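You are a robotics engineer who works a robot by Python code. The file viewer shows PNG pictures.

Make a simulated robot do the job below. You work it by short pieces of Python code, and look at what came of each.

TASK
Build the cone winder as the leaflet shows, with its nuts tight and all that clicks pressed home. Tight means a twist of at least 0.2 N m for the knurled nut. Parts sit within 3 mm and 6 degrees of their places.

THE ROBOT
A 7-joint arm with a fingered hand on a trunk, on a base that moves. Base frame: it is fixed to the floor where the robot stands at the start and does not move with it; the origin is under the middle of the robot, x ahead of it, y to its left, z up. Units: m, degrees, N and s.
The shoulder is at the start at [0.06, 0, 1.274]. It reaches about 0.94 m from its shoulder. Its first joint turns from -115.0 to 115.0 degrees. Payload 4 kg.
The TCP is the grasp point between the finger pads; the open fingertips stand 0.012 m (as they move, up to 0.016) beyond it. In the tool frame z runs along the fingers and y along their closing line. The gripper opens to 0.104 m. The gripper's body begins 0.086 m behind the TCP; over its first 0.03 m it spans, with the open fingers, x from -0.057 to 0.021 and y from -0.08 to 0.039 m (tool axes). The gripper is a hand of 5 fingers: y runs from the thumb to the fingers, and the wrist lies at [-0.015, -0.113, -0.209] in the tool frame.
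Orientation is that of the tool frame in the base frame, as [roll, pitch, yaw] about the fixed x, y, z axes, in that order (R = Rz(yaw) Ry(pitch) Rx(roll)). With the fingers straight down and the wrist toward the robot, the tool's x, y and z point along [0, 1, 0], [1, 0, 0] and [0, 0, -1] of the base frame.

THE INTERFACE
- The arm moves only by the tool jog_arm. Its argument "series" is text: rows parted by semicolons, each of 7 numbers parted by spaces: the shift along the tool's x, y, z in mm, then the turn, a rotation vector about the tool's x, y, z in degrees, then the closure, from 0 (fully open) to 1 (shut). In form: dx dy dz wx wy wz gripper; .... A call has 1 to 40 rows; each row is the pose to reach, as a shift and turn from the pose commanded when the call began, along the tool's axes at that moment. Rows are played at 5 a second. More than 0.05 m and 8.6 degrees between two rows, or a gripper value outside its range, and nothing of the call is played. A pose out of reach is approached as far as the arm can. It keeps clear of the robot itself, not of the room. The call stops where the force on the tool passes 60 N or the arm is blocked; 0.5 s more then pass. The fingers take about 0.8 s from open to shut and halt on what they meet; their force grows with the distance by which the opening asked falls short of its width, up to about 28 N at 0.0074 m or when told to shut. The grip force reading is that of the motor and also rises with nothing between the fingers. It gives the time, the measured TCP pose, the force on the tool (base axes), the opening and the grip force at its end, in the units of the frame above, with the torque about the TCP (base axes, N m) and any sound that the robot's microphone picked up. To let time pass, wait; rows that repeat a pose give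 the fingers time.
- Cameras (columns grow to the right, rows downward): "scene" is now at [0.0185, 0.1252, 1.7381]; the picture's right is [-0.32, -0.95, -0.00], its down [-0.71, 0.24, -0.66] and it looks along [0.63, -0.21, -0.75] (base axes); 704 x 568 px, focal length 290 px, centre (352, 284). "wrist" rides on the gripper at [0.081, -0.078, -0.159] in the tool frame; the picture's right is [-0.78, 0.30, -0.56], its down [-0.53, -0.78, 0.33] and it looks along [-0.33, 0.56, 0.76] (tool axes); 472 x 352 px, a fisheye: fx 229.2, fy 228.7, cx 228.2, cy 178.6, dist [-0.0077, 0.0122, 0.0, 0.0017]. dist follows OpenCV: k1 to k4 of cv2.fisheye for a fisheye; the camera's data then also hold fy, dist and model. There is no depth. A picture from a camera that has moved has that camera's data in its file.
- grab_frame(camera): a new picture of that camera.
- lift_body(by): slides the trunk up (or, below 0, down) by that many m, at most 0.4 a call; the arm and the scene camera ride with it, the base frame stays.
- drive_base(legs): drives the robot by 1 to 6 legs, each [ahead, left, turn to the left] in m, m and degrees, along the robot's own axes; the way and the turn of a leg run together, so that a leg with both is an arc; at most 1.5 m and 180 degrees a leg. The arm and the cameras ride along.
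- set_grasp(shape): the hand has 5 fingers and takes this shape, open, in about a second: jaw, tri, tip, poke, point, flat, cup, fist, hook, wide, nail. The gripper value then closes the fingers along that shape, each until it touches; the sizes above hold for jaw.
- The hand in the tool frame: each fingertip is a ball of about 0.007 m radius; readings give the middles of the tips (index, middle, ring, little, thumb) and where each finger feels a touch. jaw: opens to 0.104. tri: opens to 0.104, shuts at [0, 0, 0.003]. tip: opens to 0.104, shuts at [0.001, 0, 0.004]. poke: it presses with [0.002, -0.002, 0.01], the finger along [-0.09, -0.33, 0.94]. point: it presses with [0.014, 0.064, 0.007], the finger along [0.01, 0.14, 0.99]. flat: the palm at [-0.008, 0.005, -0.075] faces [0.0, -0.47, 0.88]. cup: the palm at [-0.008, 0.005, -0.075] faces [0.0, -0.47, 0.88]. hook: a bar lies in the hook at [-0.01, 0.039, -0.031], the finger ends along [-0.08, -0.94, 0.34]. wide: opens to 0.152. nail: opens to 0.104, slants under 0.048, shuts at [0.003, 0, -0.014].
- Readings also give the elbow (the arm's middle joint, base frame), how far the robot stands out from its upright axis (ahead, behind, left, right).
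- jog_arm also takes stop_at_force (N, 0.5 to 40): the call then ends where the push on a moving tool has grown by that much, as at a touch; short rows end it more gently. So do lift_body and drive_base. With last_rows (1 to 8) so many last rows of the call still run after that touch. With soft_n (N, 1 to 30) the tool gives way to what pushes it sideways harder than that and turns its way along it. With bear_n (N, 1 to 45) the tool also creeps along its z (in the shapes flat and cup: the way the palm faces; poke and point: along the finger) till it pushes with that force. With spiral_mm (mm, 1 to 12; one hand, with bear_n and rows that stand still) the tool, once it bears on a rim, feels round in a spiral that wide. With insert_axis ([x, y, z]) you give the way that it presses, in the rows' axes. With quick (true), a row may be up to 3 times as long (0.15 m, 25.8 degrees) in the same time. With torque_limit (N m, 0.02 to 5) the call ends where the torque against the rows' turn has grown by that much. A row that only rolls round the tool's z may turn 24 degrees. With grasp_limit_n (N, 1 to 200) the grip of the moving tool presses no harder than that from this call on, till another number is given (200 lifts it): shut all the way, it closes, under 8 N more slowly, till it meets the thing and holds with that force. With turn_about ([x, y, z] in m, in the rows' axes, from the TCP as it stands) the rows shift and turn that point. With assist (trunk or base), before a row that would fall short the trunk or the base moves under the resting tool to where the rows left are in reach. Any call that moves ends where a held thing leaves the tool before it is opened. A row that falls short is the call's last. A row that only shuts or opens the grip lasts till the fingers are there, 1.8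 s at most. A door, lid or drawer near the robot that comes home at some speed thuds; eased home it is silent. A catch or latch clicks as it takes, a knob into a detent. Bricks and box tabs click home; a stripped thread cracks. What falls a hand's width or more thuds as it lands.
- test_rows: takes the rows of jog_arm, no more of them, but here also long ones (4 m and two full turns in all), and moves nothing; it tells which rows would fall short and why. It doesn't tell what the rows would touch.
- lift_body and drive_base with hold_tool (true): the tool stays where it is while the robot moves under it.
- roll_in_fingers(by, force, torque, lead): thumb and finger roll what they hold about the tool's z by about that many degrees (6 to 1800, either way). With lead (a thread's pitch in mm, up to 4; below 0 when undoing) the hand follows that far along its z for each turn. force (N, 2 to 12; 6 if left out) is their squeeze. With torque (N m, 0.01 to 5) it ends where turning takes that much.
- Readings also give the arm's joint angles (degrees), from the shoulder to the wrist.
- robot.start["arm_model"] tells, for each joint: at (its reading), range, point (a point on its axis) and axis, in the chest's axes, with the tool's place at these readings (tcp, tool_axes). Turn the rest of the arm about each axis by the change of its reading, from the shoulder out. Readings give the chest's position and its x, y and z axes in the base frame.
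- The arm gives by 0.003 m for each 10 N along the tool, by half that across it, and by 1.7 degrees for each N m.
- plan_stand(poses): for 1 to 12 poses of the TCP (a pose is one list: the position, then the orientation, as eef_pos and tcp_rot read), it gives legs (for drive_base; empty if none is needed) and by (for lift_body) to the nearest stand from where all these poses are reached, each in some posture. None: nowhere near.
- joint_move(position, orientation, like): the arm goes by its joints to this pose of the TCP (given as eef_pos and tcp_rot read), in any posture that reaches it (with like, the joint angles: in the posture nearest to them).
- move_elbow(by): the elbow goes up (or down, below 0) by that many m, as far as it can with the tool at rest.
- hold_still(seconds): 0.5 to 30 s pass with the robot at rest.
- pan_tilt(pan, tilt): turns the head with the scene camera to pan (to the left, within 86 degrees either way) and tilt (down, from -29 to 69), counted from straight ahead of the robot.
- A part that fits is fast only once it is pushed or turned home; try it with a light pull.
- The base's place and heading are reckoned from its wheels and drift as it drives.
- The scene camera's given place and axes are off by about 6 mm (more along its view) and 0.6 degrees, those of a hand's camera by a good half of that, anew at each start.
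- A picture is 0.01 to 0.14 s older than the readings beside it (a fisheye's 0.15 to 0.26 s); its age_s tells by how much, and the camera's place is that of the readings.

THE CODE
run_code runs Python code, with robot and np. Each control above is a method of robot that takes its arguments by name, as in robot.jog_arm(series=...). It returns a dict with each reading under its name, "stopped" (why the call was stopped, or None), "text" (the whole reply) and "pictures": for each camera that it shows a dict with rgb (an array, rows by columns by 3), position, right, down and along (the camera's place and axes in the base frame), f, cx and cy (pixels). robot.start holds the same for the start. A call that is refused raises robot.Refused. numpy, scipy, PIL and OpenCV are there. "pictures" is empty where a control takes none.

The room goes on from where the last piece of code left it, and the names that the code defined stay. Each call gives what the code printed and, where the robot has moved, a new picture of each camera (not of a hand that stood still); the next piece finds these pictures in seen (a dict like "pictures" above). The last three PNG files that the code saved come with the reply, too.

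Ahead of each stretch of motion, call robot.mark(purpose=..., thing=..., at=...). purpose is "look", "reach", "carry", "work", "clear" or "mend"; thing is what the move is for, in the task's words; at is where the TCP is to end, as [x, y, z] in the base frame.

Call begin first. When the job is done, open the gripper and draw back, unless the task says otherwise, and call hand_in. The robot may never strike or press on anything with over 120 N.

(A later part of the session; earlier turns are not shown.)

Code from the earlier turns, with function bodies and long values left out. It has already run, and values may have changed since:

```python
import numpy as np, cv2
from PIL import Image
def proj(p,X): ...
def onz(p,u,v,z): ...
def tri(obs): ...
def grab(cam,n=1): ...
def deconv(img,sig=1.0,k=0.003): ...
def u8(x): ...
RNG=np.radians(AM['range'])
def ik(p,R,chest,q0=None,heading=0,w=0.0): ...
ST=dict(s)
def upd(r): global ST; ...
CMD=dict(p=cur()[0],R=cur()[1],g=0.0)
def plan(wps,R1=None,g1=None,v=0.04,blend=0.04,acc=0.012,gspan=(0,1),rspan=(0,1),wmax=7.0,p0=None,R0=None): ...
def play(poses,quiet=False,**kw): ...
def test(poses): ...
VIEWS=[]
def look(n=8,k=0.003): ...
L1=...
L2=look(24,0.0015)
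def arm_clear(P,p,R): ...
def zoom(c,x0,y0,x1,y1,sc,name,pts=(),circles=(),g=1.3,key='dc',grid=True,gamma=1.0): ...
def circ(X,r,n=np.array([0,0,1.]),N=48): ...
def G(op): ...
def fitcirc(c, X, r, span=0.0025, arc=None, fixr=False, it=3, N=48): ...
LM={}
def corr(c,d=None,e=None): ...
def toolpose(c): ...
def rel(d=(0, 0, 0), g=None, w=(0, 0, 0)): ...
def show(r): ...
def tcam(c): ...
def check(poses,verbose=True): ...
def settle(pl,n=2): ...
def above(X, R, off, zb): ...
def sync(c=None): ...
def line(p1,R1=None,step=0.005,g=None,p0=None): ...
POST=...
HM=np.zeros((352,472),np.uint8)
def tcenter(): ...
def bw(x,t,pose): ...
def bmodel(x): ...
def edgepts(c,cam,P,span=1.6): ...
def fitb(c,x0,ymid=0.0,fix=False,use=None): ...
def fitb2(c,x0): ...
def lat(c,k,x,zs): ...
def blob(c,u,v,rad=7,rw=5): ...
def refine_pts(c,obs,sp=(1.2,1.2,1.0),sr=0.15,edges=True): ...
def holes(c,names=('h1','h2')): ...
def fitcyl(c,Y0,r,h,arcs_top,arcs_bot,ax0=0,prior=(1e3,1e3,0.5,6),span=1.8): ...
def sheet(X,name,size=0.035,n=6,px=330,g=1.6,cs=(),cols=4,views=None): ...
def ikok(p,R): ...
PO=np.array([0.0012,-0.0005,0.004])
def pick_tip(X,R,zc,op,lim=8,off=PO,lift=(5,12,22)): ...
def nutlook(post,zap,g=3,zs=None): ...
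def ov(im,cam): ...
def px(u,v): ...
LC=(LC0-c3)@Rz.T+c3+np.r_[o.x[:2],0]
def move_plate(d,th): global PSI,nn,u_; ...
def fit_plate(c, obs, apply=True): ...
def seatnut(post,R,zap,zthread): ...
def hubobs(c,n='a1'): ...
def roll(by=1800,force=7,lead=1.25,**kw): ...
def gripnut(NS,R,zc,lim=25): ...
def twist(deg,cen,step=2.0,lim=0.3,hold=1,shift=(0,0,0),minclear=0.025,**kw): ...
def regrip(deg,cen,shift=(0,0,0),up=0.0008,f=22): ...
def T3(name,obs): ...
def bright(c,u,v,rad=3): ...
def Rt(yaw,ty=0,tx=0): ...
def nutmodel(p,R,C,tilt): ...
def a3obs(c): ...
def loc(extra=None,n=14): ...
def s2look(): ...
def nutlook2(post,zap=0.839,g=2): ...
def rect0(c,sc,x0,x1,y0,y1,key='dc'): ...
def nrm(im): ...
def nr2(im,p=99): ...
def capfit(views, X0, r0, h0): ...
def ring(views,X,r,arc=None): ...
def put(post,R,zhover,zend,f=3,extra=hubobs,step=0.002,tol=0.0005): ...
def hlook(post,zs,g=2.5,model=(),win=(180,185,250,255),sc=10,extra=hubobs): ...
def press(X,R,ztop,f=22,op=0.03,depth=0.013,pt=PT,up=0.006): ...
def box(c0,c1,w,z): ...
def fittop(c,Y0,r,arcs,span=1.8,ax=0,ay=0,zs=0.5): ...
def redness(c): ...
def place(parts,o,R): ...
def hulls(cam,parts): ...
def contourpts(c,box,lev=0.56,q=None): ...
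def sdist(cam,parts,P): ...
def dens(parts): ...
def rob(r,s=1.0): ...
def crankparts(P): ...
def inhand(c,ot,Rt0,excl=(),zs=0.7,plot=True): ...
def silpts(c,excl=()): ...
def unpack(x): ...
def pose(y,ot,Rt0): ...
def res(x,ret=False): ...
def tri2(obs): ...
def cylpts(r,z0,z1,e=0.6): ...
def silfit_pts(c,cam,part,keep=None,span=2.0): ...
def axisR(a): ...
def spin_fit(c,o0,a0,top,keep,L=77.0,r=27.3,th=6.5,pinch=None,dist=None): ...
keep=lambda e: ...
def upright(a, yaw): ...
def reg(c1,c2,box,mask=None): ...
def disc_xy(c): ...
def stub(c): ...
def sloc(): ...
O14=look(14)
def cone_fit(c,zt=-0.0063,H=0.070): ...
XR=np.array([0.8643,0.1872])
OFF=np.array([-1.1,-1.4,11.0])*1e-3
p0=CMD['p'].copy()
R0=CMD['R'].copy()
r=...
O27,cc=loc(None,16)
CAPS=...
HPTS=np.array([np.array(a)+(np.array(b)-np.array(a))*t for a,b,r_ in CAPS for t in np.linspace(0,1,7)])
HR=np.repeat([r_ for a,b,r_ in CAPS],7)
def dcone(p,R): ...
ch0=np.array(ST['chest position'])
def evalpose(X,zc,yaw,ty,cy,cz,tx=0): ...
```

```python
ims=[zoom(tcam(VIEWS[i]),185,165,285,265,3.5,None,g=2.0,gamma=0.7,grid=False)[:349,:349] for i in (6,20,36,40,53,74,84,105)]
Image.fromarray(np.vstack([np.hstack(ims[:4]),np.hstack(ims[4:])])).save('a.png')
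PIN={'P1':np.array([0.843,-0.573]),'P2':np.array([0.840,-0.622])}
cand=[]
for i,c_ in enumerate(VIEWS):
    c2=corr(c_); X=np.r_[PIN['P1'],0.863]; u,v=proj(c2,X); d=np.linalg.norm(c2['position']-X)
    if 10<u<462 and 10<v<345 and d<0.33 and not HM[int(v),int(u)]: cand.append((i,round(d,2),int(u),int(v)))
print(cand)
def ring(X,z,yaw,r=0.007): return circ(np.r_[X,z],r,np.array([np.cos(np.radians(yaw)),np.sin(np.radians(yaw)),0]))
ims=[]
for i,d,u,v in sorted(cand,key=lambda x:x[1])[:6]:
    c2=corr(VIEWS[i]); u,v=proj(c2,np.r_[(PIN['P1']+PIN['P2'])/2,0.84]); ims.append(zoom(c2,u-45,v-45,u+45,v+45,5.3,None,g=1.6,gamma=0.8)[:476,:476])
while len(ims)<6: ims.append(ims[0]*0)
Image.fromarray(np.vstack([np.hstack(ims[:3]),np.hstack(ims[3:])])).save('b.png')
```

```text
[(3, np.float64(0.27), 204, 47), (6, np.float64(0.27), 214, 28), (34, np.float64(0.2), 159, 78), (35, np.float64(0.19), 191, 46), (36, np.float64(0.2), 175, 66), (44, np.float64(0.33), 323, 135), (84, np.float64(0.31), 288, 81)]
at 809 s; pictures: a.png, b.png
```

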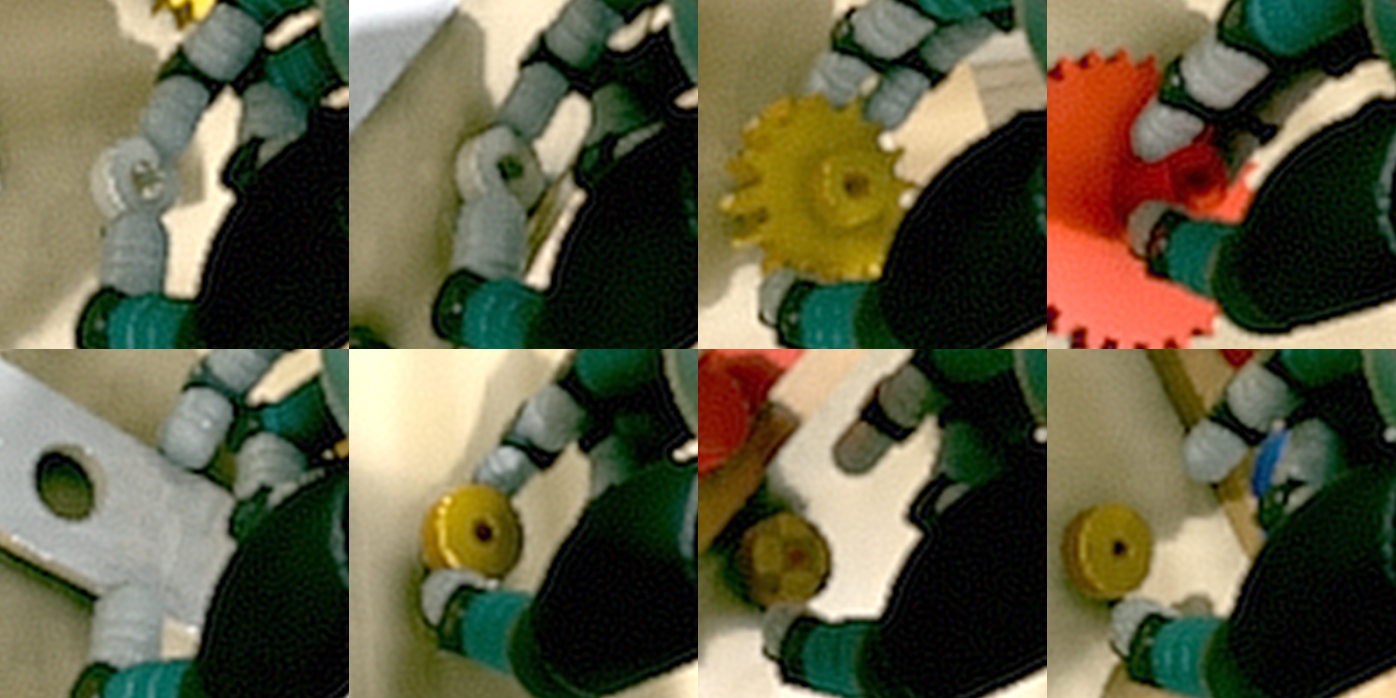

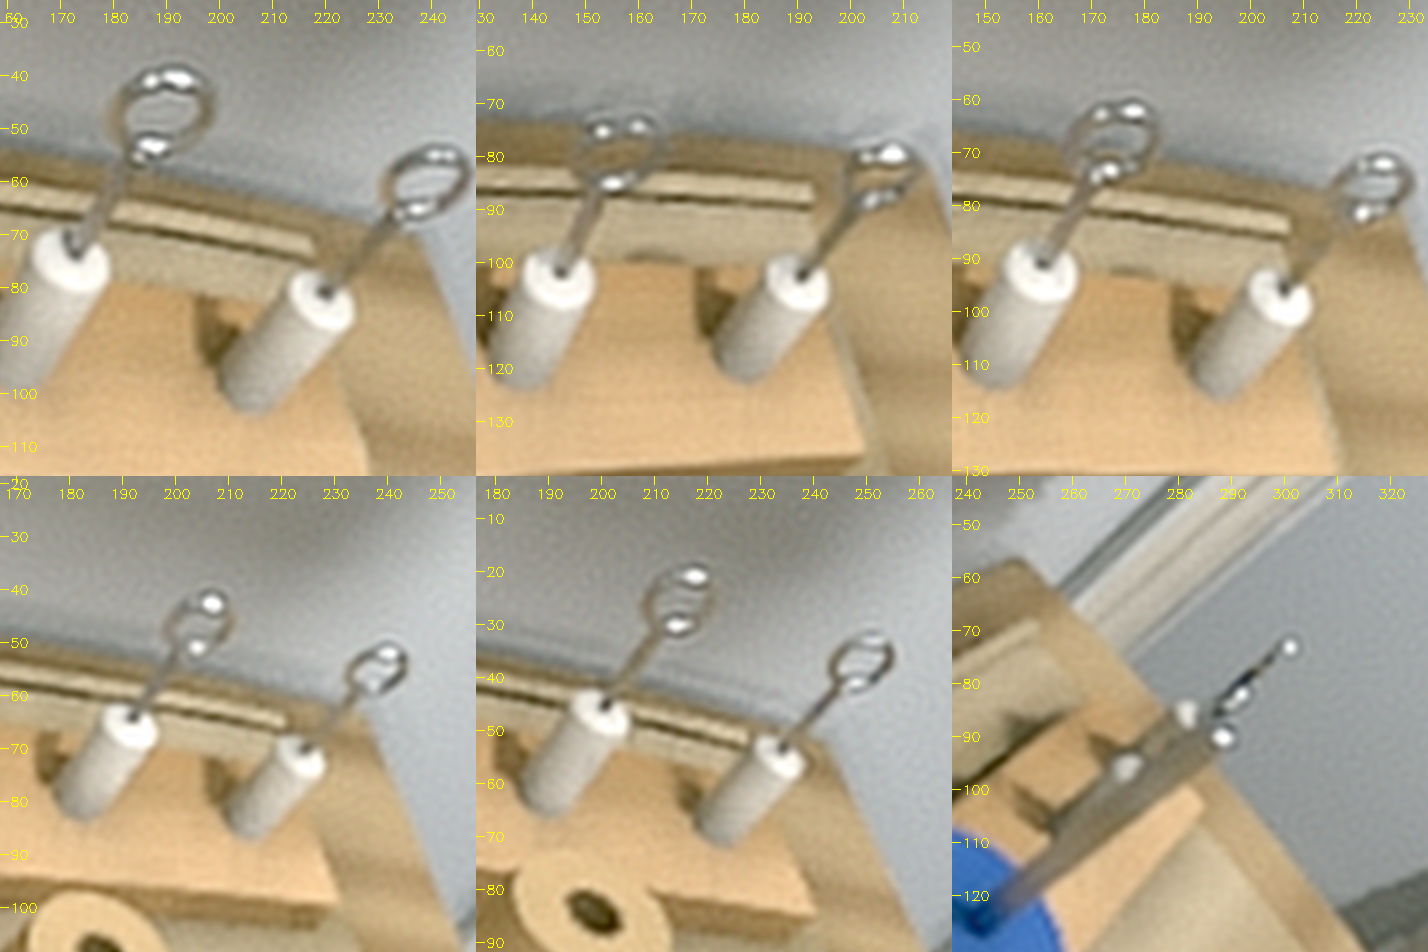

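```python
obs={'P1':dict(top=[(35,172,74.8),(34,145,103.8),(36,160.5,93),(3,191.5,65.5),(6,200.5,47.3)],eye=[(35,189.3,47),(34,156.3,79.5),(36,174.2,68),(3,204.8,46.5),(6,215.3,25.5),(44,323,135)]),
     'P2':dict(top=[(35,219.3,83),(34,190,103.8),(36,205.5,97.3),(3,223.5,71.5),(6,234,55.5)],eye=[(35,238.8,60.5),(34,205.3,84),(36,223,76.8),(3,238.3,56),(6,249.5,37)])}
for k in obs:
    for f_ in ('top','eye'): print(k,f_,tri([(corr(VIEWS[i]),u,v) for i,u,v in obs[k][f_]]))
print(corr(VIEWS[84])['position'])
ims=[]
for i in (35,36,84):
    c2=corr(VIEWS[i]); u,v=proj(c2,np.r_[(PIN['P1']+PIN['P2'])/2,0.85])
    cs=[]
    for k in obs:
        E=tri([(corr(VIEWS[j]),a,b) for j,a,b in obs[k]['eye']])[0]; T_=tri([(corr(VIEWS[j]),a,b) for j,a,b in obs[k]['top']])[0]
        cs+=[ring(E[:2],E[2],-4),circ(T_,0.006),circ(T_*[1,1,0]+[0,0,0.8025],0.006)]
    ims.append(zoom(c2,u-45,v-40,u+45,v+50,5.3,None,g=1.6,gamma=0.8,circles=cs)[:476,:476])
Image.fromarray(np.hstack(ims)).save('a.png')
Image.fromarray(np.vstack([u8(np.clip(rect0(L1,14,0.27,0.37,0.003,0.03)*2.5,0,255)),u8(np.clip(rect0(L2,14,0.11,0.21,0.005,0.06)*2.0,0,255))[:, :1400]][0:1])).save('b.png')
Image.fromarray(np.hstack([u8(np.clip(rect0(L2,10,0.12,0.19,0.005,0.08)*2.0,0,255)),u8(np.clip(rect0(L2,10,0.015,0.09,0.005,0.08)*2.2,0,255))])).save('c.png')
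```

```text
P1 top (array([ 0.8327, -0.5653,  0.8394]), [array([ 0.6, -0.2]), array([0.3, 0.2]), array([-1.4, -1.2]), array([0.2, 0.5]), array([0.3, 0.4])])
P1 eye (array([ 0.8405, -0.5699,  0.8654]), [array([ 0.5, -0.9]), array([ 1.2, -1. ]), array([-0.7, -2. ]), array([-0.8,  0.2]), array([-1. ,  1.9]), array([0.7, 0.9])])
P2 top (array([ 0.831 , -0.6131,  0.8387]), [array([ 1. , -0.7]), array([0.5, 0.8]), array([-1.2, -0.8]), array([0.3, 0.2]), array([-0.5,  0.3])])
P2 eye (array([ 0.8303, -0.6121,  0.8713]), [array([ 1.8, -1. ]), array([0.5, 0.9]), array([-1.7, -0.6]), array([-0.2, -0.6]), array([-0.2,  1.1])])
[ 0.8672 -0.2913  0.9857]
at 809 s; pictures: a.png, b.png, c.png
```

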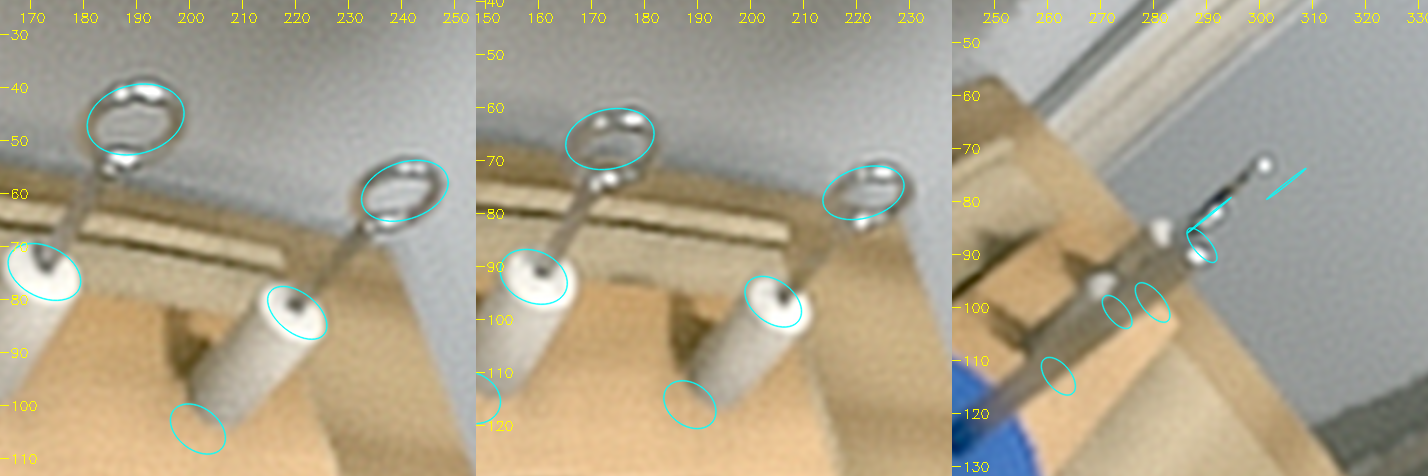

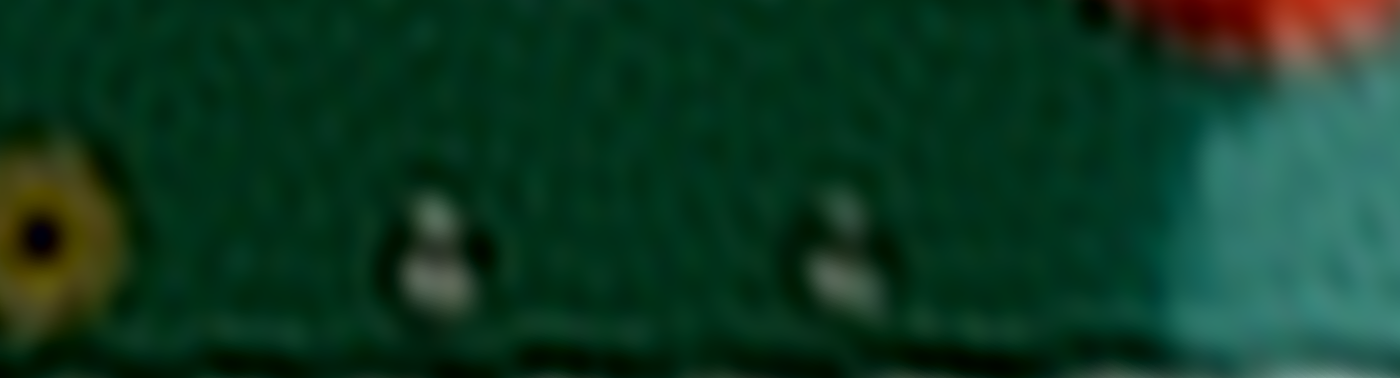

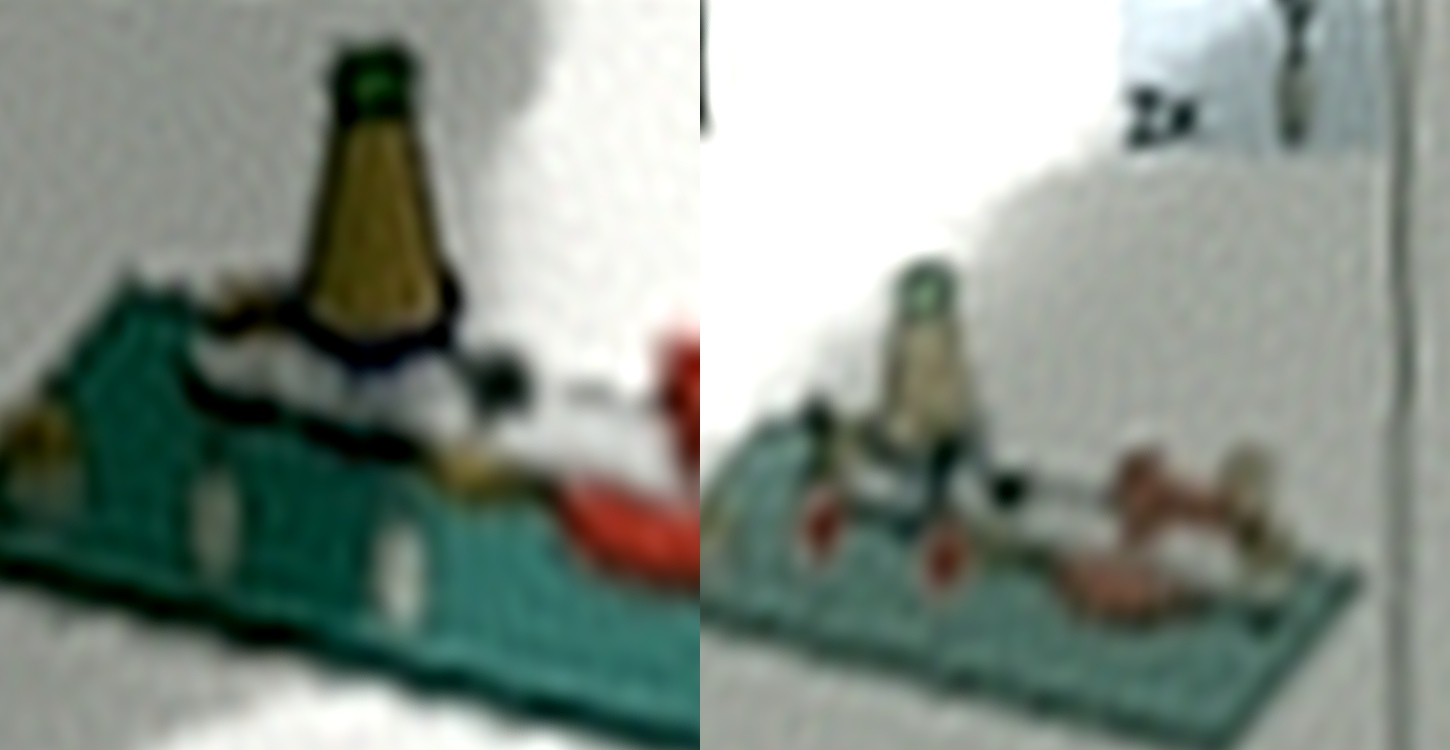

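```python
for nm,X,zc,yaw,ty in (('P2',PIN['P2'],0.823,43,8),('h2',LM['h2'],0.817,39,8),('P1',PIN['P1'],0.823,-92,8),('h1',LM['h1'],0.817,-96,8)):
    for cy in {'P2':(-0.36,-0.40,-0.44,-0.48),'h2':(-0.2,-0.24,-0.28),'P1':(-0.2,-0.24,-0.28),'h1':(0.06,0.10,0.14,0.18)}[nm]:
        for cz in ((1.172,1.23) if nm=='h1' else (1.172,)):
            e,dl,dc,q=evalpose(X,zc,yaw,ty,cy,cz); print(nm,cy,cz,'err %.4f leaf %.3f cone %.3f'%(e,dl,dc),q)
S=grab('scene',8); S['dc']=deconv(S['avg'],0.55,0.03)
bx,by,bh=ST['robot x, y, heading']
zoom(S,230,300,600,568,3.6,'a.png',g=1.4,gamma=0.8,circles=[circ([bx+0.052*d,by+d,z],0.276) for d in (-0.29,) for z in (0.0,0.3)])
print(onz(S,292,418,0.783),onz(S,512,350,0.783),onz(S,92,498,0.783))
```

```text
P2 -0.36 1.172 err 0.2286 leaf 0.496 cone 0.744 [ 23. 111.  27.   2.  12.  91. -76.]
P2 -0.4 1.172 err 0.1471 leaf 0.532 cone 0.744 [ 22. 107.  28.   2.  11.  83. -75.]
P2 -0.44 1.172 err 0.0567 leaf 0.571 cone 0.744 [ 21. 103.  28.   2.  11.  76. -74.]
P2 -0.48 1.172 err 0.0000 leaf 0.629 cone 0.744 [ 23.  95.  29.  16.  10.  64. -74.]
h2 -0.2 1.172 err 0.0001 leaf 0.044 cone 0.010 [-18.  79.  21.  53.   2.  17. -25.]
h2 -0.24 1.172 err 0.0000 leaf 0.039 cone 0.010 [-24.  82.  18.  45.   2.  20. -20.]
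h2 -0.28 1.172 err 0.0001 leaf 0.032 cone 0.010 [-29.  86.  15.  35.   2.  25. -16.]
P1 -0.2 1.172 err 0.0001 leaf 0.314 cone 0.603 [ 15.  95. -29.  16.  -7.  54.  86.]
P1 -0.24 1.172 err 0.0000 leaf 0.324 cone 0.603 [  9.  90. -30.  26.  -8.  51.  90.]
P1 -0.28 1.172 err 0.0001 leaf 0.338 cone 0.603 [  4.  88. -31.  33.  -8.  50.  94.]
h1 0.06 1.172 err 0.0001 leaf 0.023 cone 0.033 [-38.  84. -25.  41.  -9.  72. 131.]
h1 0.06 1.23 err 0.0000 leaf 0.027 cone 0.033 [-36.  93. -26.  33.  -8.  72. 133.]
h1 0.1 1.172 err 0.0000 leaf 0.030 cone 0.033 [-36.  82. -27.  49.  -9.  66. 129.]
h1 0.1 1.23 err 0.0001 leaf 0.035 cone 0.033 [-35.  90. -27.  42.  -8.  65. 131.]
h1 0.14 1.172 err 0.0000 leaf 0.036 cone 0.033 [-35.  80. -28.  54.  -9.  61. 127.]
h1 0.14 1.23 err 0.0000 leaf 0.041 cone 0.033 [-34.  87. -28.  48.  -8.  60. 129.]
h1 0.18 1.172 err 0.0000 leaf 0.040 cone 0.033 [-33.  78. -29.  59.  -9.  56. 125.]
h1 0.18 1.23 err 0.0000 leaf 0.045 cone 0.033 [-32.  86. -29.  53.  -7.  55. 127.]
[0.4383 0.0347 0.783 ] [ 0.374  -0.6857  0.783 ] [0.4407 0.5193 0.783 ]
at 809 s; pictures: a.png
```

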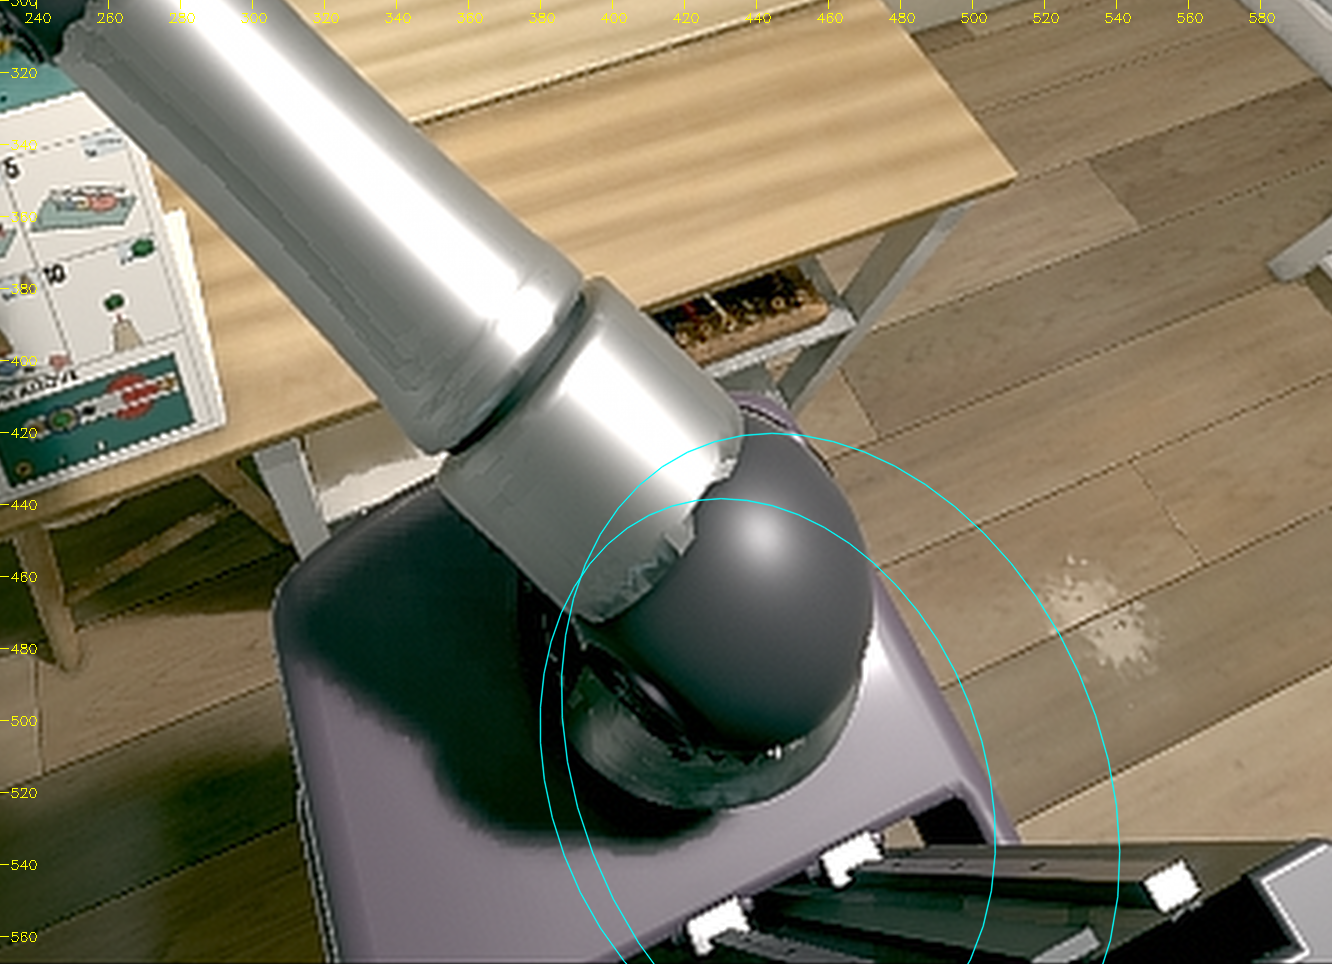

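```python
print('stool leg',onz(S,248,485,0.0))
for cy in (-0.44,-0.46,-0.48): print(cy,evalpose(PIN['P1'],0.823,43,8,cy,1.172)[::3],evalpose(PIN['P1'],0.89,43,8,cy,1.172)[::3])
for cy in (-0.26,-0.28,-0.30): print(cy,evalpose(PIN['P2'],0.823,-92,8,cy,1.172)[::3])
robot.mark(purpose='reach',thing='guide pin',at=[0.843,-0.573,0.827])
r=upd(robot.drive_base(legs=[[0,-0.32,0]])); print(r['text']); sync()
```

```text
stool leg [0.4995 0.3514 0.    ]
-0.44 (np.float64(6.499148876631365e-05), array([ 23.,  93.,  29.,  19.,  10.,  62., -73.])) (np.float64(1.0471005999208009e-05), array([ 24.,  84.,  28.,  27.,  10.,  62., -71.]))
-0.46 (np.float64(1.9052761078311454e-05), array([ 22.,  91.,  29.,  24.,   9.,  58., -73.])) (np.float64(9.594259718869484e-05), array([ 24.,  82.,  28.,  31.,  10.,  59., -70.]))
-0.48 (np.float64(8.05990105043555e-06), array([ 22.,  90.,  30.,  28.,   9.,  55., -72.])) (np.float64(4.848739109867564e-05), array([ 23.,  81.,  29.,  34.,  10.,  57., -69.]))
-0.26 (np.float64(2.6254541521535153e-05), array([ 13.,  93., -29.,  20.,  -7.,  53.,  88.]))
-0.28 (np.float64(9.974503538219899e-06), array([ 10.,  91., -30.,  25.,  -7.,  51.,  89.]))
-0.3 (np.float64(5.253960515843871e-06), array([  8.,  90., -30.,  29.,  -8.,  50.,  91.]))
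clock: 811.5
eef_pos: [0.8453, -0.1246, 0.9583]
tcp_rot: [-179.8, -0.3, 102.1]
contact_force: [0.0, 1.3, 0.0]
torque: [0.0, 0.0, -0.02]
opening: 0.0482
gripper_force: 0.0
shape: tip
fingertips: [[0.0009, 0.0303, 0.0042], [-0.009, -0.0044, -0.0472], [-0.025, -0.0077, -0.0548], [-0.0362, -0.0082, -0.0626], [0.0005, -0.0317, 0.0032]]
joint angles: [-31.8, 70.0, -3.7, 40.3, -10.7, 34.4, 23.2]
elbow: [0.4441, -0.3104, 1.2908]
trunk travel left (down, up): [-0.752, 0.238]
robot x, y, heading: [0.0931, -0.4631, -3.1]
stands out: [0.785, 0.276, 0.414, 0.276]
chest position: [0.0945, -0.4614, 1.1728]
chest axes: [[0.9984, -0.0566, -0.0021], [0.0566, 0.9984, -0.0017], [0.0022, 0.0016, 1.0]]
head pan, tilt: [-18.8, 48.4]
at 811 s; pictures: scene, wrist
```

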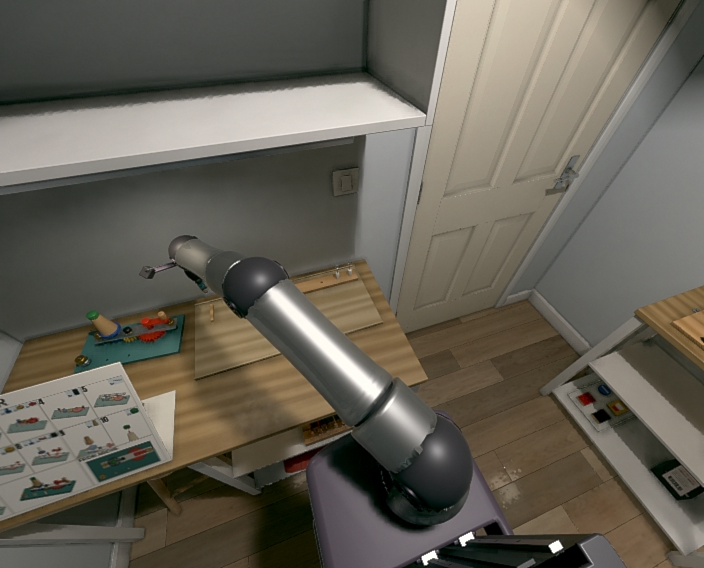

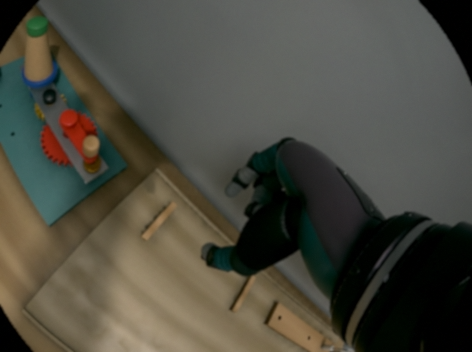

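```python
Rp=Rt(43,8); tgt=above(PIN['P1'],Rp,PO,0.888)
pl=plan([[0.83,-0.50,0.935],tgt],Rp,G(0.030),v=0.045,blend=0.05,acc=0.012,rspan=(0.03,0.9)); d,e=check(pl); print(test(pl)); assert e<0.002
r=play(settle(pl,2)); show(r)
O28=look(16); c2=corr(O28); print(toolpose(O28)[0])
cs=[]
for k in PIN: cs+=[ring(PIN[k],0.863,-4),circ(np.r_[PIN[k],0.830],0.006),circ(np.r_[PIN[k],0.8025],0.006)]
Image.fromarray(np.hstack([zoom(c2,165,190,265,290,7,None,g=1.8,gamma=0.8,circles=q) for q in ((),cs)])).save('a.png')
```

```text
rows 14 leaflet clear 0.169 ik err 0.0001 q [ 26.  86.  44.  28.  -8.  60. -65.]
every row is in reach
fingertips at the last pose, as now bent (base frame): [[0.867, -0.551, 0.889], [0.853, -0.588, 0.939], [0.862, -0.602, 0.944], [0.869, -0.611, 0.95], [0.821, -0.595, 0.89]]
{'stopped': None, 'clock': 815.4, 'eef_pos': [0.8471, -0.5742, 0.892], 'tcp_rot': [-179.9, -8.1, 133.1], 'contact_force': [-1.1, 0.8, 1.2], 'torque': [0.02, 0.01, 0.03], 'opening': 0.0312, 'gripper_force': 0.1}
mean force: [-0.19, -0.28, 0.21]
fingertips: [[0.0004, 0.0236, 0.004], [-0.009, -0.0044, -0.0472], [-0.0251, -0.0067, -0.0556], [-0.0363, -0.0077, -0.0616], [0.0001, -0.0227, 0.0031]]
joint angles: [24.9, 85.9, 42.8, 27.6, -6.3, 60.7, -64.9]
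[ 0.8469 -0.5746  0.8917]
at 815 s; pictures: scene, wrist, a.png
```

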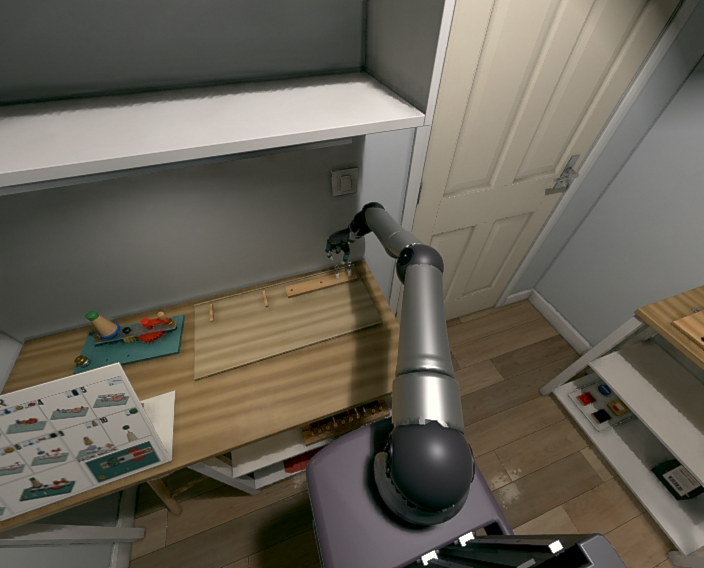

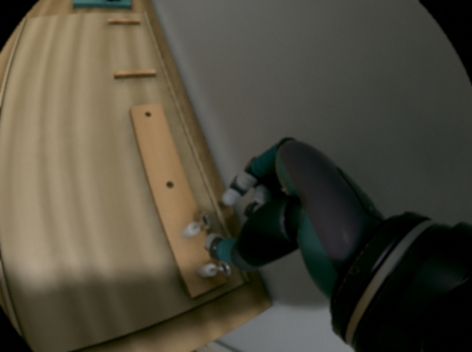

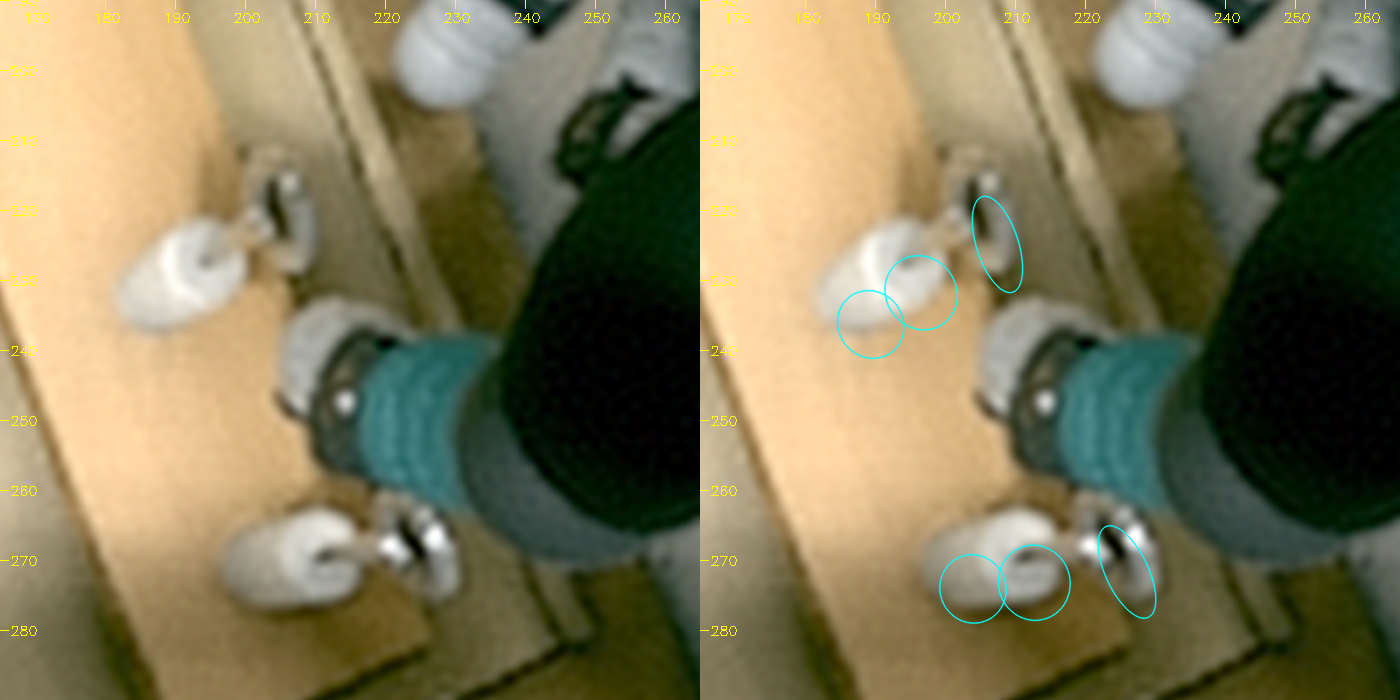

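```python
c2=corr(O28)
hk=onz(c2,*blob(O28,148,114,rad=4,rw=4),0.8025); hs=onz(c2,*blob(O28,170,184,rad=4,rw=4),0.8025); print(hk,hs)
c14=corr(O14); print(onz(c14,*blob(O14,92,131,rad=4,rw=4),0.8025),onz(c14,*blob(O14,179,160,rad=4,rw=4),0.8025))
dr=np.r_[(hs-np.array([0.8448,-0.5052,0.8025]))[:2],0]; print('drift',dr)
c2d=dict(c2); c2d['position']=c2['position']-dr
ob={'P1':dict(top=(194,227.5),eye=(204.8,220),bot=(187.3,232)),'P2':dict(top=(210.5,269.3),eye=(224,268),bot=(201.7,271.3))}
for k in ob:
    for f_ in ('top','eye'):
        X,rs=tri([(corr(VIEWS[i]),u,v) for i,u,v in obs[k][f_]]+[(c2d,*ob[k][f_])]*3); print(k,f_,X,rs[-1],'here',onz(c2,*ob[k][f_],X[2]))
    print(k,'bot',onz(c2,*ob[k]['bot'],0.8025))
```

```text
[ 0.85   -0.3889  0.8025] [ 0.8449 -0.5028  0.8025]
[ 0.8495 -0.3894  0.8025] [ 0.8441 -0.5029  0.8025]
drift [0.0001 0.0024 0.    ]
P1 top [ 0.8403 -0.5703  0.8321] [-0.8  0.4] here [ 0.8414 -0.5678  0.8321]
P1 eye [ 0.8412 -0.5704  0.865 ] [-0.3  0.2] here [ 0.8417 -0.5679  0.865 ]
P1 bot [ 0.8428 -0.5673  0.8025]
P2 top [ 0.8375 -0.6193  0.8325] [-0.7  0.5] here [ 0.8386 -0.6168  0.8325]
P2 eye [ 0.8381 -0.62    0.8651] [-0.6  0.3] here [ 0.8389 -0.6176  0.8651]
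P2 bot [ 0.8389 -0.6178  0.8025]
at 815 s; pictures: none, as the robot has not moved
```

```python
PIN={'P1':np.array([0.8418,-0.5677]),'P2':np.array([0.8388,-0.6174])}
sync(O28); POp=np.array([0.0009,-0.0008,0.004])
tgt=above(PIN['P1'],Rp,POp,0.8245)
pl=plan([tgt+[0,0,0.052],tgt],Rp,G(0.028),acc=0.005,blend=0.008,v=0.02)
r=play(settle(pl,2)); show(r)
O29=look(16); c2=corr(O29); p,R=toolpose(O29); print(p+R@POp)
def pinmodel(X,z0=0.8025,yaw=-4): return [ring(X,z0+0.0625,yaw,0.007),circ(np.r_[X,z0+0.0295],0.0065),circ(np.r_[X,z0],0.0065)]
Image.fromarray(np.hstack([zoom(c2,190,180,270,250,9,None,g=1.8,gamma=0.8,circles=q) for q in ((),pinmodel(PIN['P1']))])).save('a.png')
```

```text
{'stopped': None, 'clock': 817.3, 'eef_pos': [0.8427, -0.5682, 0.8301], 'tcp_rot': [-179.9, -8.1, 133.1], 'contact_force': [0.2, 0.1, 0.0], 'torque': [0.02, 0.0, 0.01], 'opening': 0.0245, 'gripper_force': 0.1}
mean force: [-0.35, -0.22, 0.07]
fingertips: [[-0.0006, 0.0214, 0.0046], [-0.009, -0.0044, -0.0472], [-0.0251, -0.0067, -0.0556], [-0.0363, -0.0077, -0.0616], [0.0001, -0.0218, 0.0037]]
joint angles: [23.8, 92.1, 42.6, 25.5, -5.9, 57.2, -68.2]
[ 0.8407 -0.5672  0.8246]
at 817 s; pictures: scene, wrist, a.png
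```

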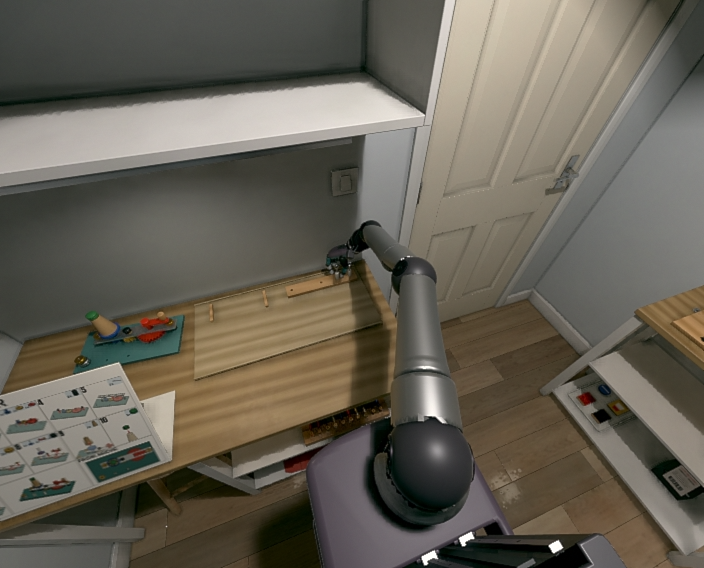

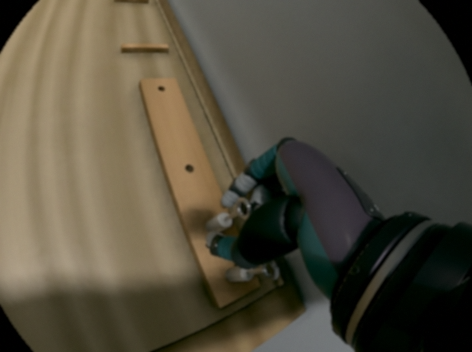

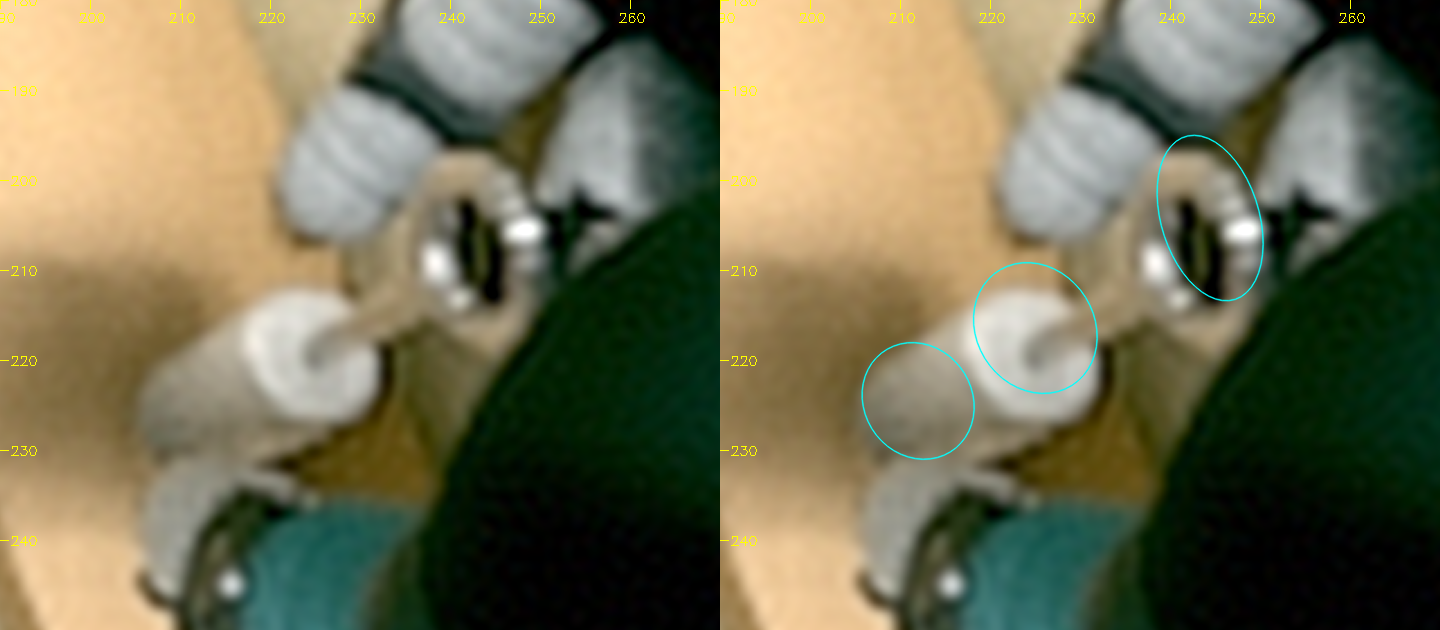

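```python
X1,r1,e1=fitcirc(c2,onz(c2,224.7,219.6,0.832),0.0068,span=0.0015); print(X1,r1,e1)
print(onz(c2,243.2,207.8,0.865),onz(c2,212,226.7,0.8025))
p,R=toolpose(O29); Xp=X1[:2].copy(); d=R.T@(np.r_[Xp,0.8245]-p); print('pin in tool',d*1e3)
sh=(d-POp)*1e3*0.8; sh[2]=0; print(sh)
r=play([rel(sh),rel(sh,G(0.022))]+[rel(sh,1.0)]*3,grasp_limit_n=8); show(r); tcenter()
O30=look(16)
Image.fromarray(np.hstack([zoom(tcam(c_),190,180,270,250,9,None,g=1.8,gamma=0.8) for c_ in (O29,O30)])).save('a.png')
```

```text
[ 0.8405 -0.5701  0.832 ] 0.006704346451044879 0.19958283821658612
[ 0.8396 -0.5699  0.865 ] [ 0.8408 -0.5697  0.8025]
pin in tool [-1.0625 -2.8982  3.8269]
[-1.57   -1.6786  0.    ]
{'stopped': None, 'clock': 819.6, 'eef_pos': [0.8414, -0.5701, 0.8303], 'tcp_rot': [-179.9, -8.1, 133.1], 'contact_force': [0.4, 0.4, -0.1], 'torque': [0.0, -0.04, 0.0], 'opening': 0.0112, 'gripper_force': 8.0}
mean force: [-0.01, 0.17, 0.09]
fingertips: [[0.0009, 0.0103, 0.0039], [-0.0089, -0.004, -0.0559], [-0.0256, -0.0059, -0.0642], [-0.0362, -0.0075, -0.0691], [0.0001, -0.0133, 0.0038]]
touch: [[0.001, 0.0053, 0.0039], -, -, -, [-0.0001, -0.0087, 0.0021]]
joint angles: [23.9, 92.3, 42.6, 25.2, -5.9, 57.5, -68.4]
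touch mid [ 0.4 -1.7  3. ]
at 820 s; pictures: scene, wrist, a.png
```

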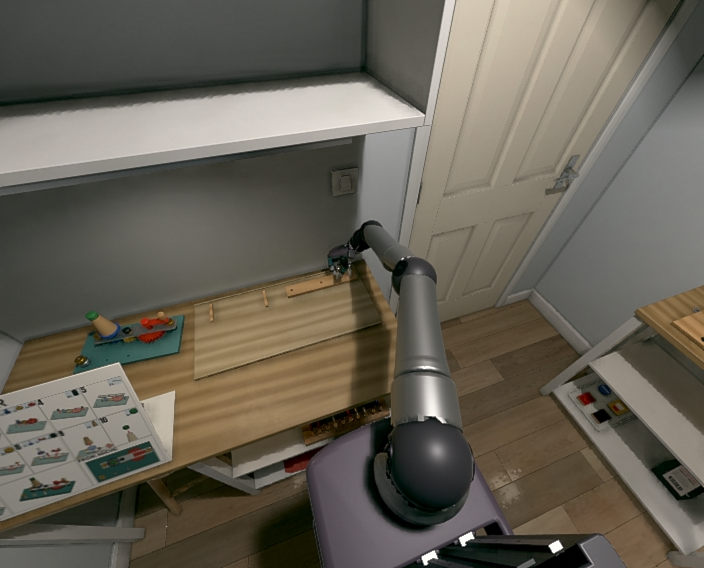

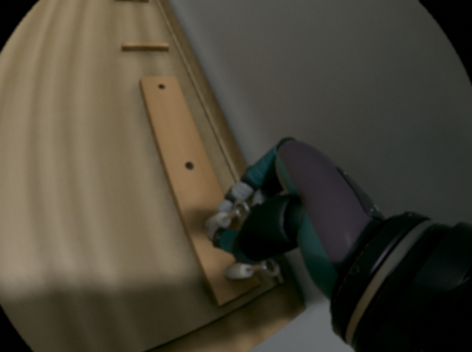

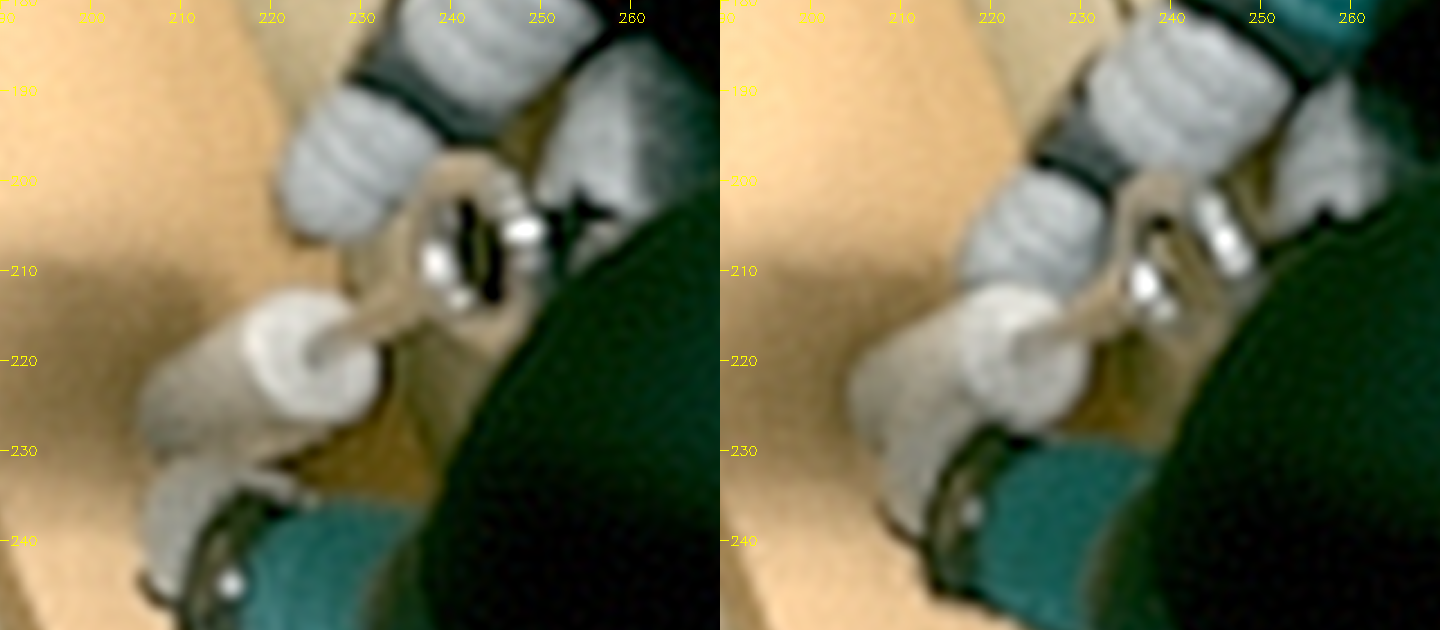

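```python
robot.mark(purpose='carry',thing='guide pin',at=[0.787,0.157,0.823])
p0=CMD['p'].copy()
r=play(settle([(p0+[0,0,k*1e-3],CMD['R'],1.0) for k in (3,8,15,24,34)],2)); show(r); tcenter()
O31=look(16)
Image.fromarray(np.hstack([zoom(tcam(c_),195,185,260,240,11,None,g=1.8,gamma=0.8) for c_ in (O30,O31)])).save('a.png')
```

```text
{'stopped': None, 'clock': 821.2, 'eef_pos': [0.8407, -0.5701, 0.8643], 'tcp_rot': [-179.9, -8.1, 133.1], 'contact_force': [-0.6, -0.3, -0.2], 'torque': [0.01, -0.02, -0.02], 'opening': 0.0112, 'gripper_force': 7.8}
mean force: [0.17, 0.49, 0.29]
fingertips: [[0.0009, 0.0103, 0.0039], [-0.0074, -0.0035, -0.058], [-0.026, -0.0047, -0.0651], [-0.0375, -0.0051, -0.0694], [0.0001, -0.0133, 0.0038]]
touch: [[0.0007, 0.0051, 0.0043], -, -, -, [-0.0007, -0.0099, 0.0018]]
joint angles: [25.3, 87.7, 42.3, 29.6, -5.7, 57.5, -66.3]
touch mid [ 0.  -2.4  3. ]
at 821 s; pictures: scene, wrist, a.png
```

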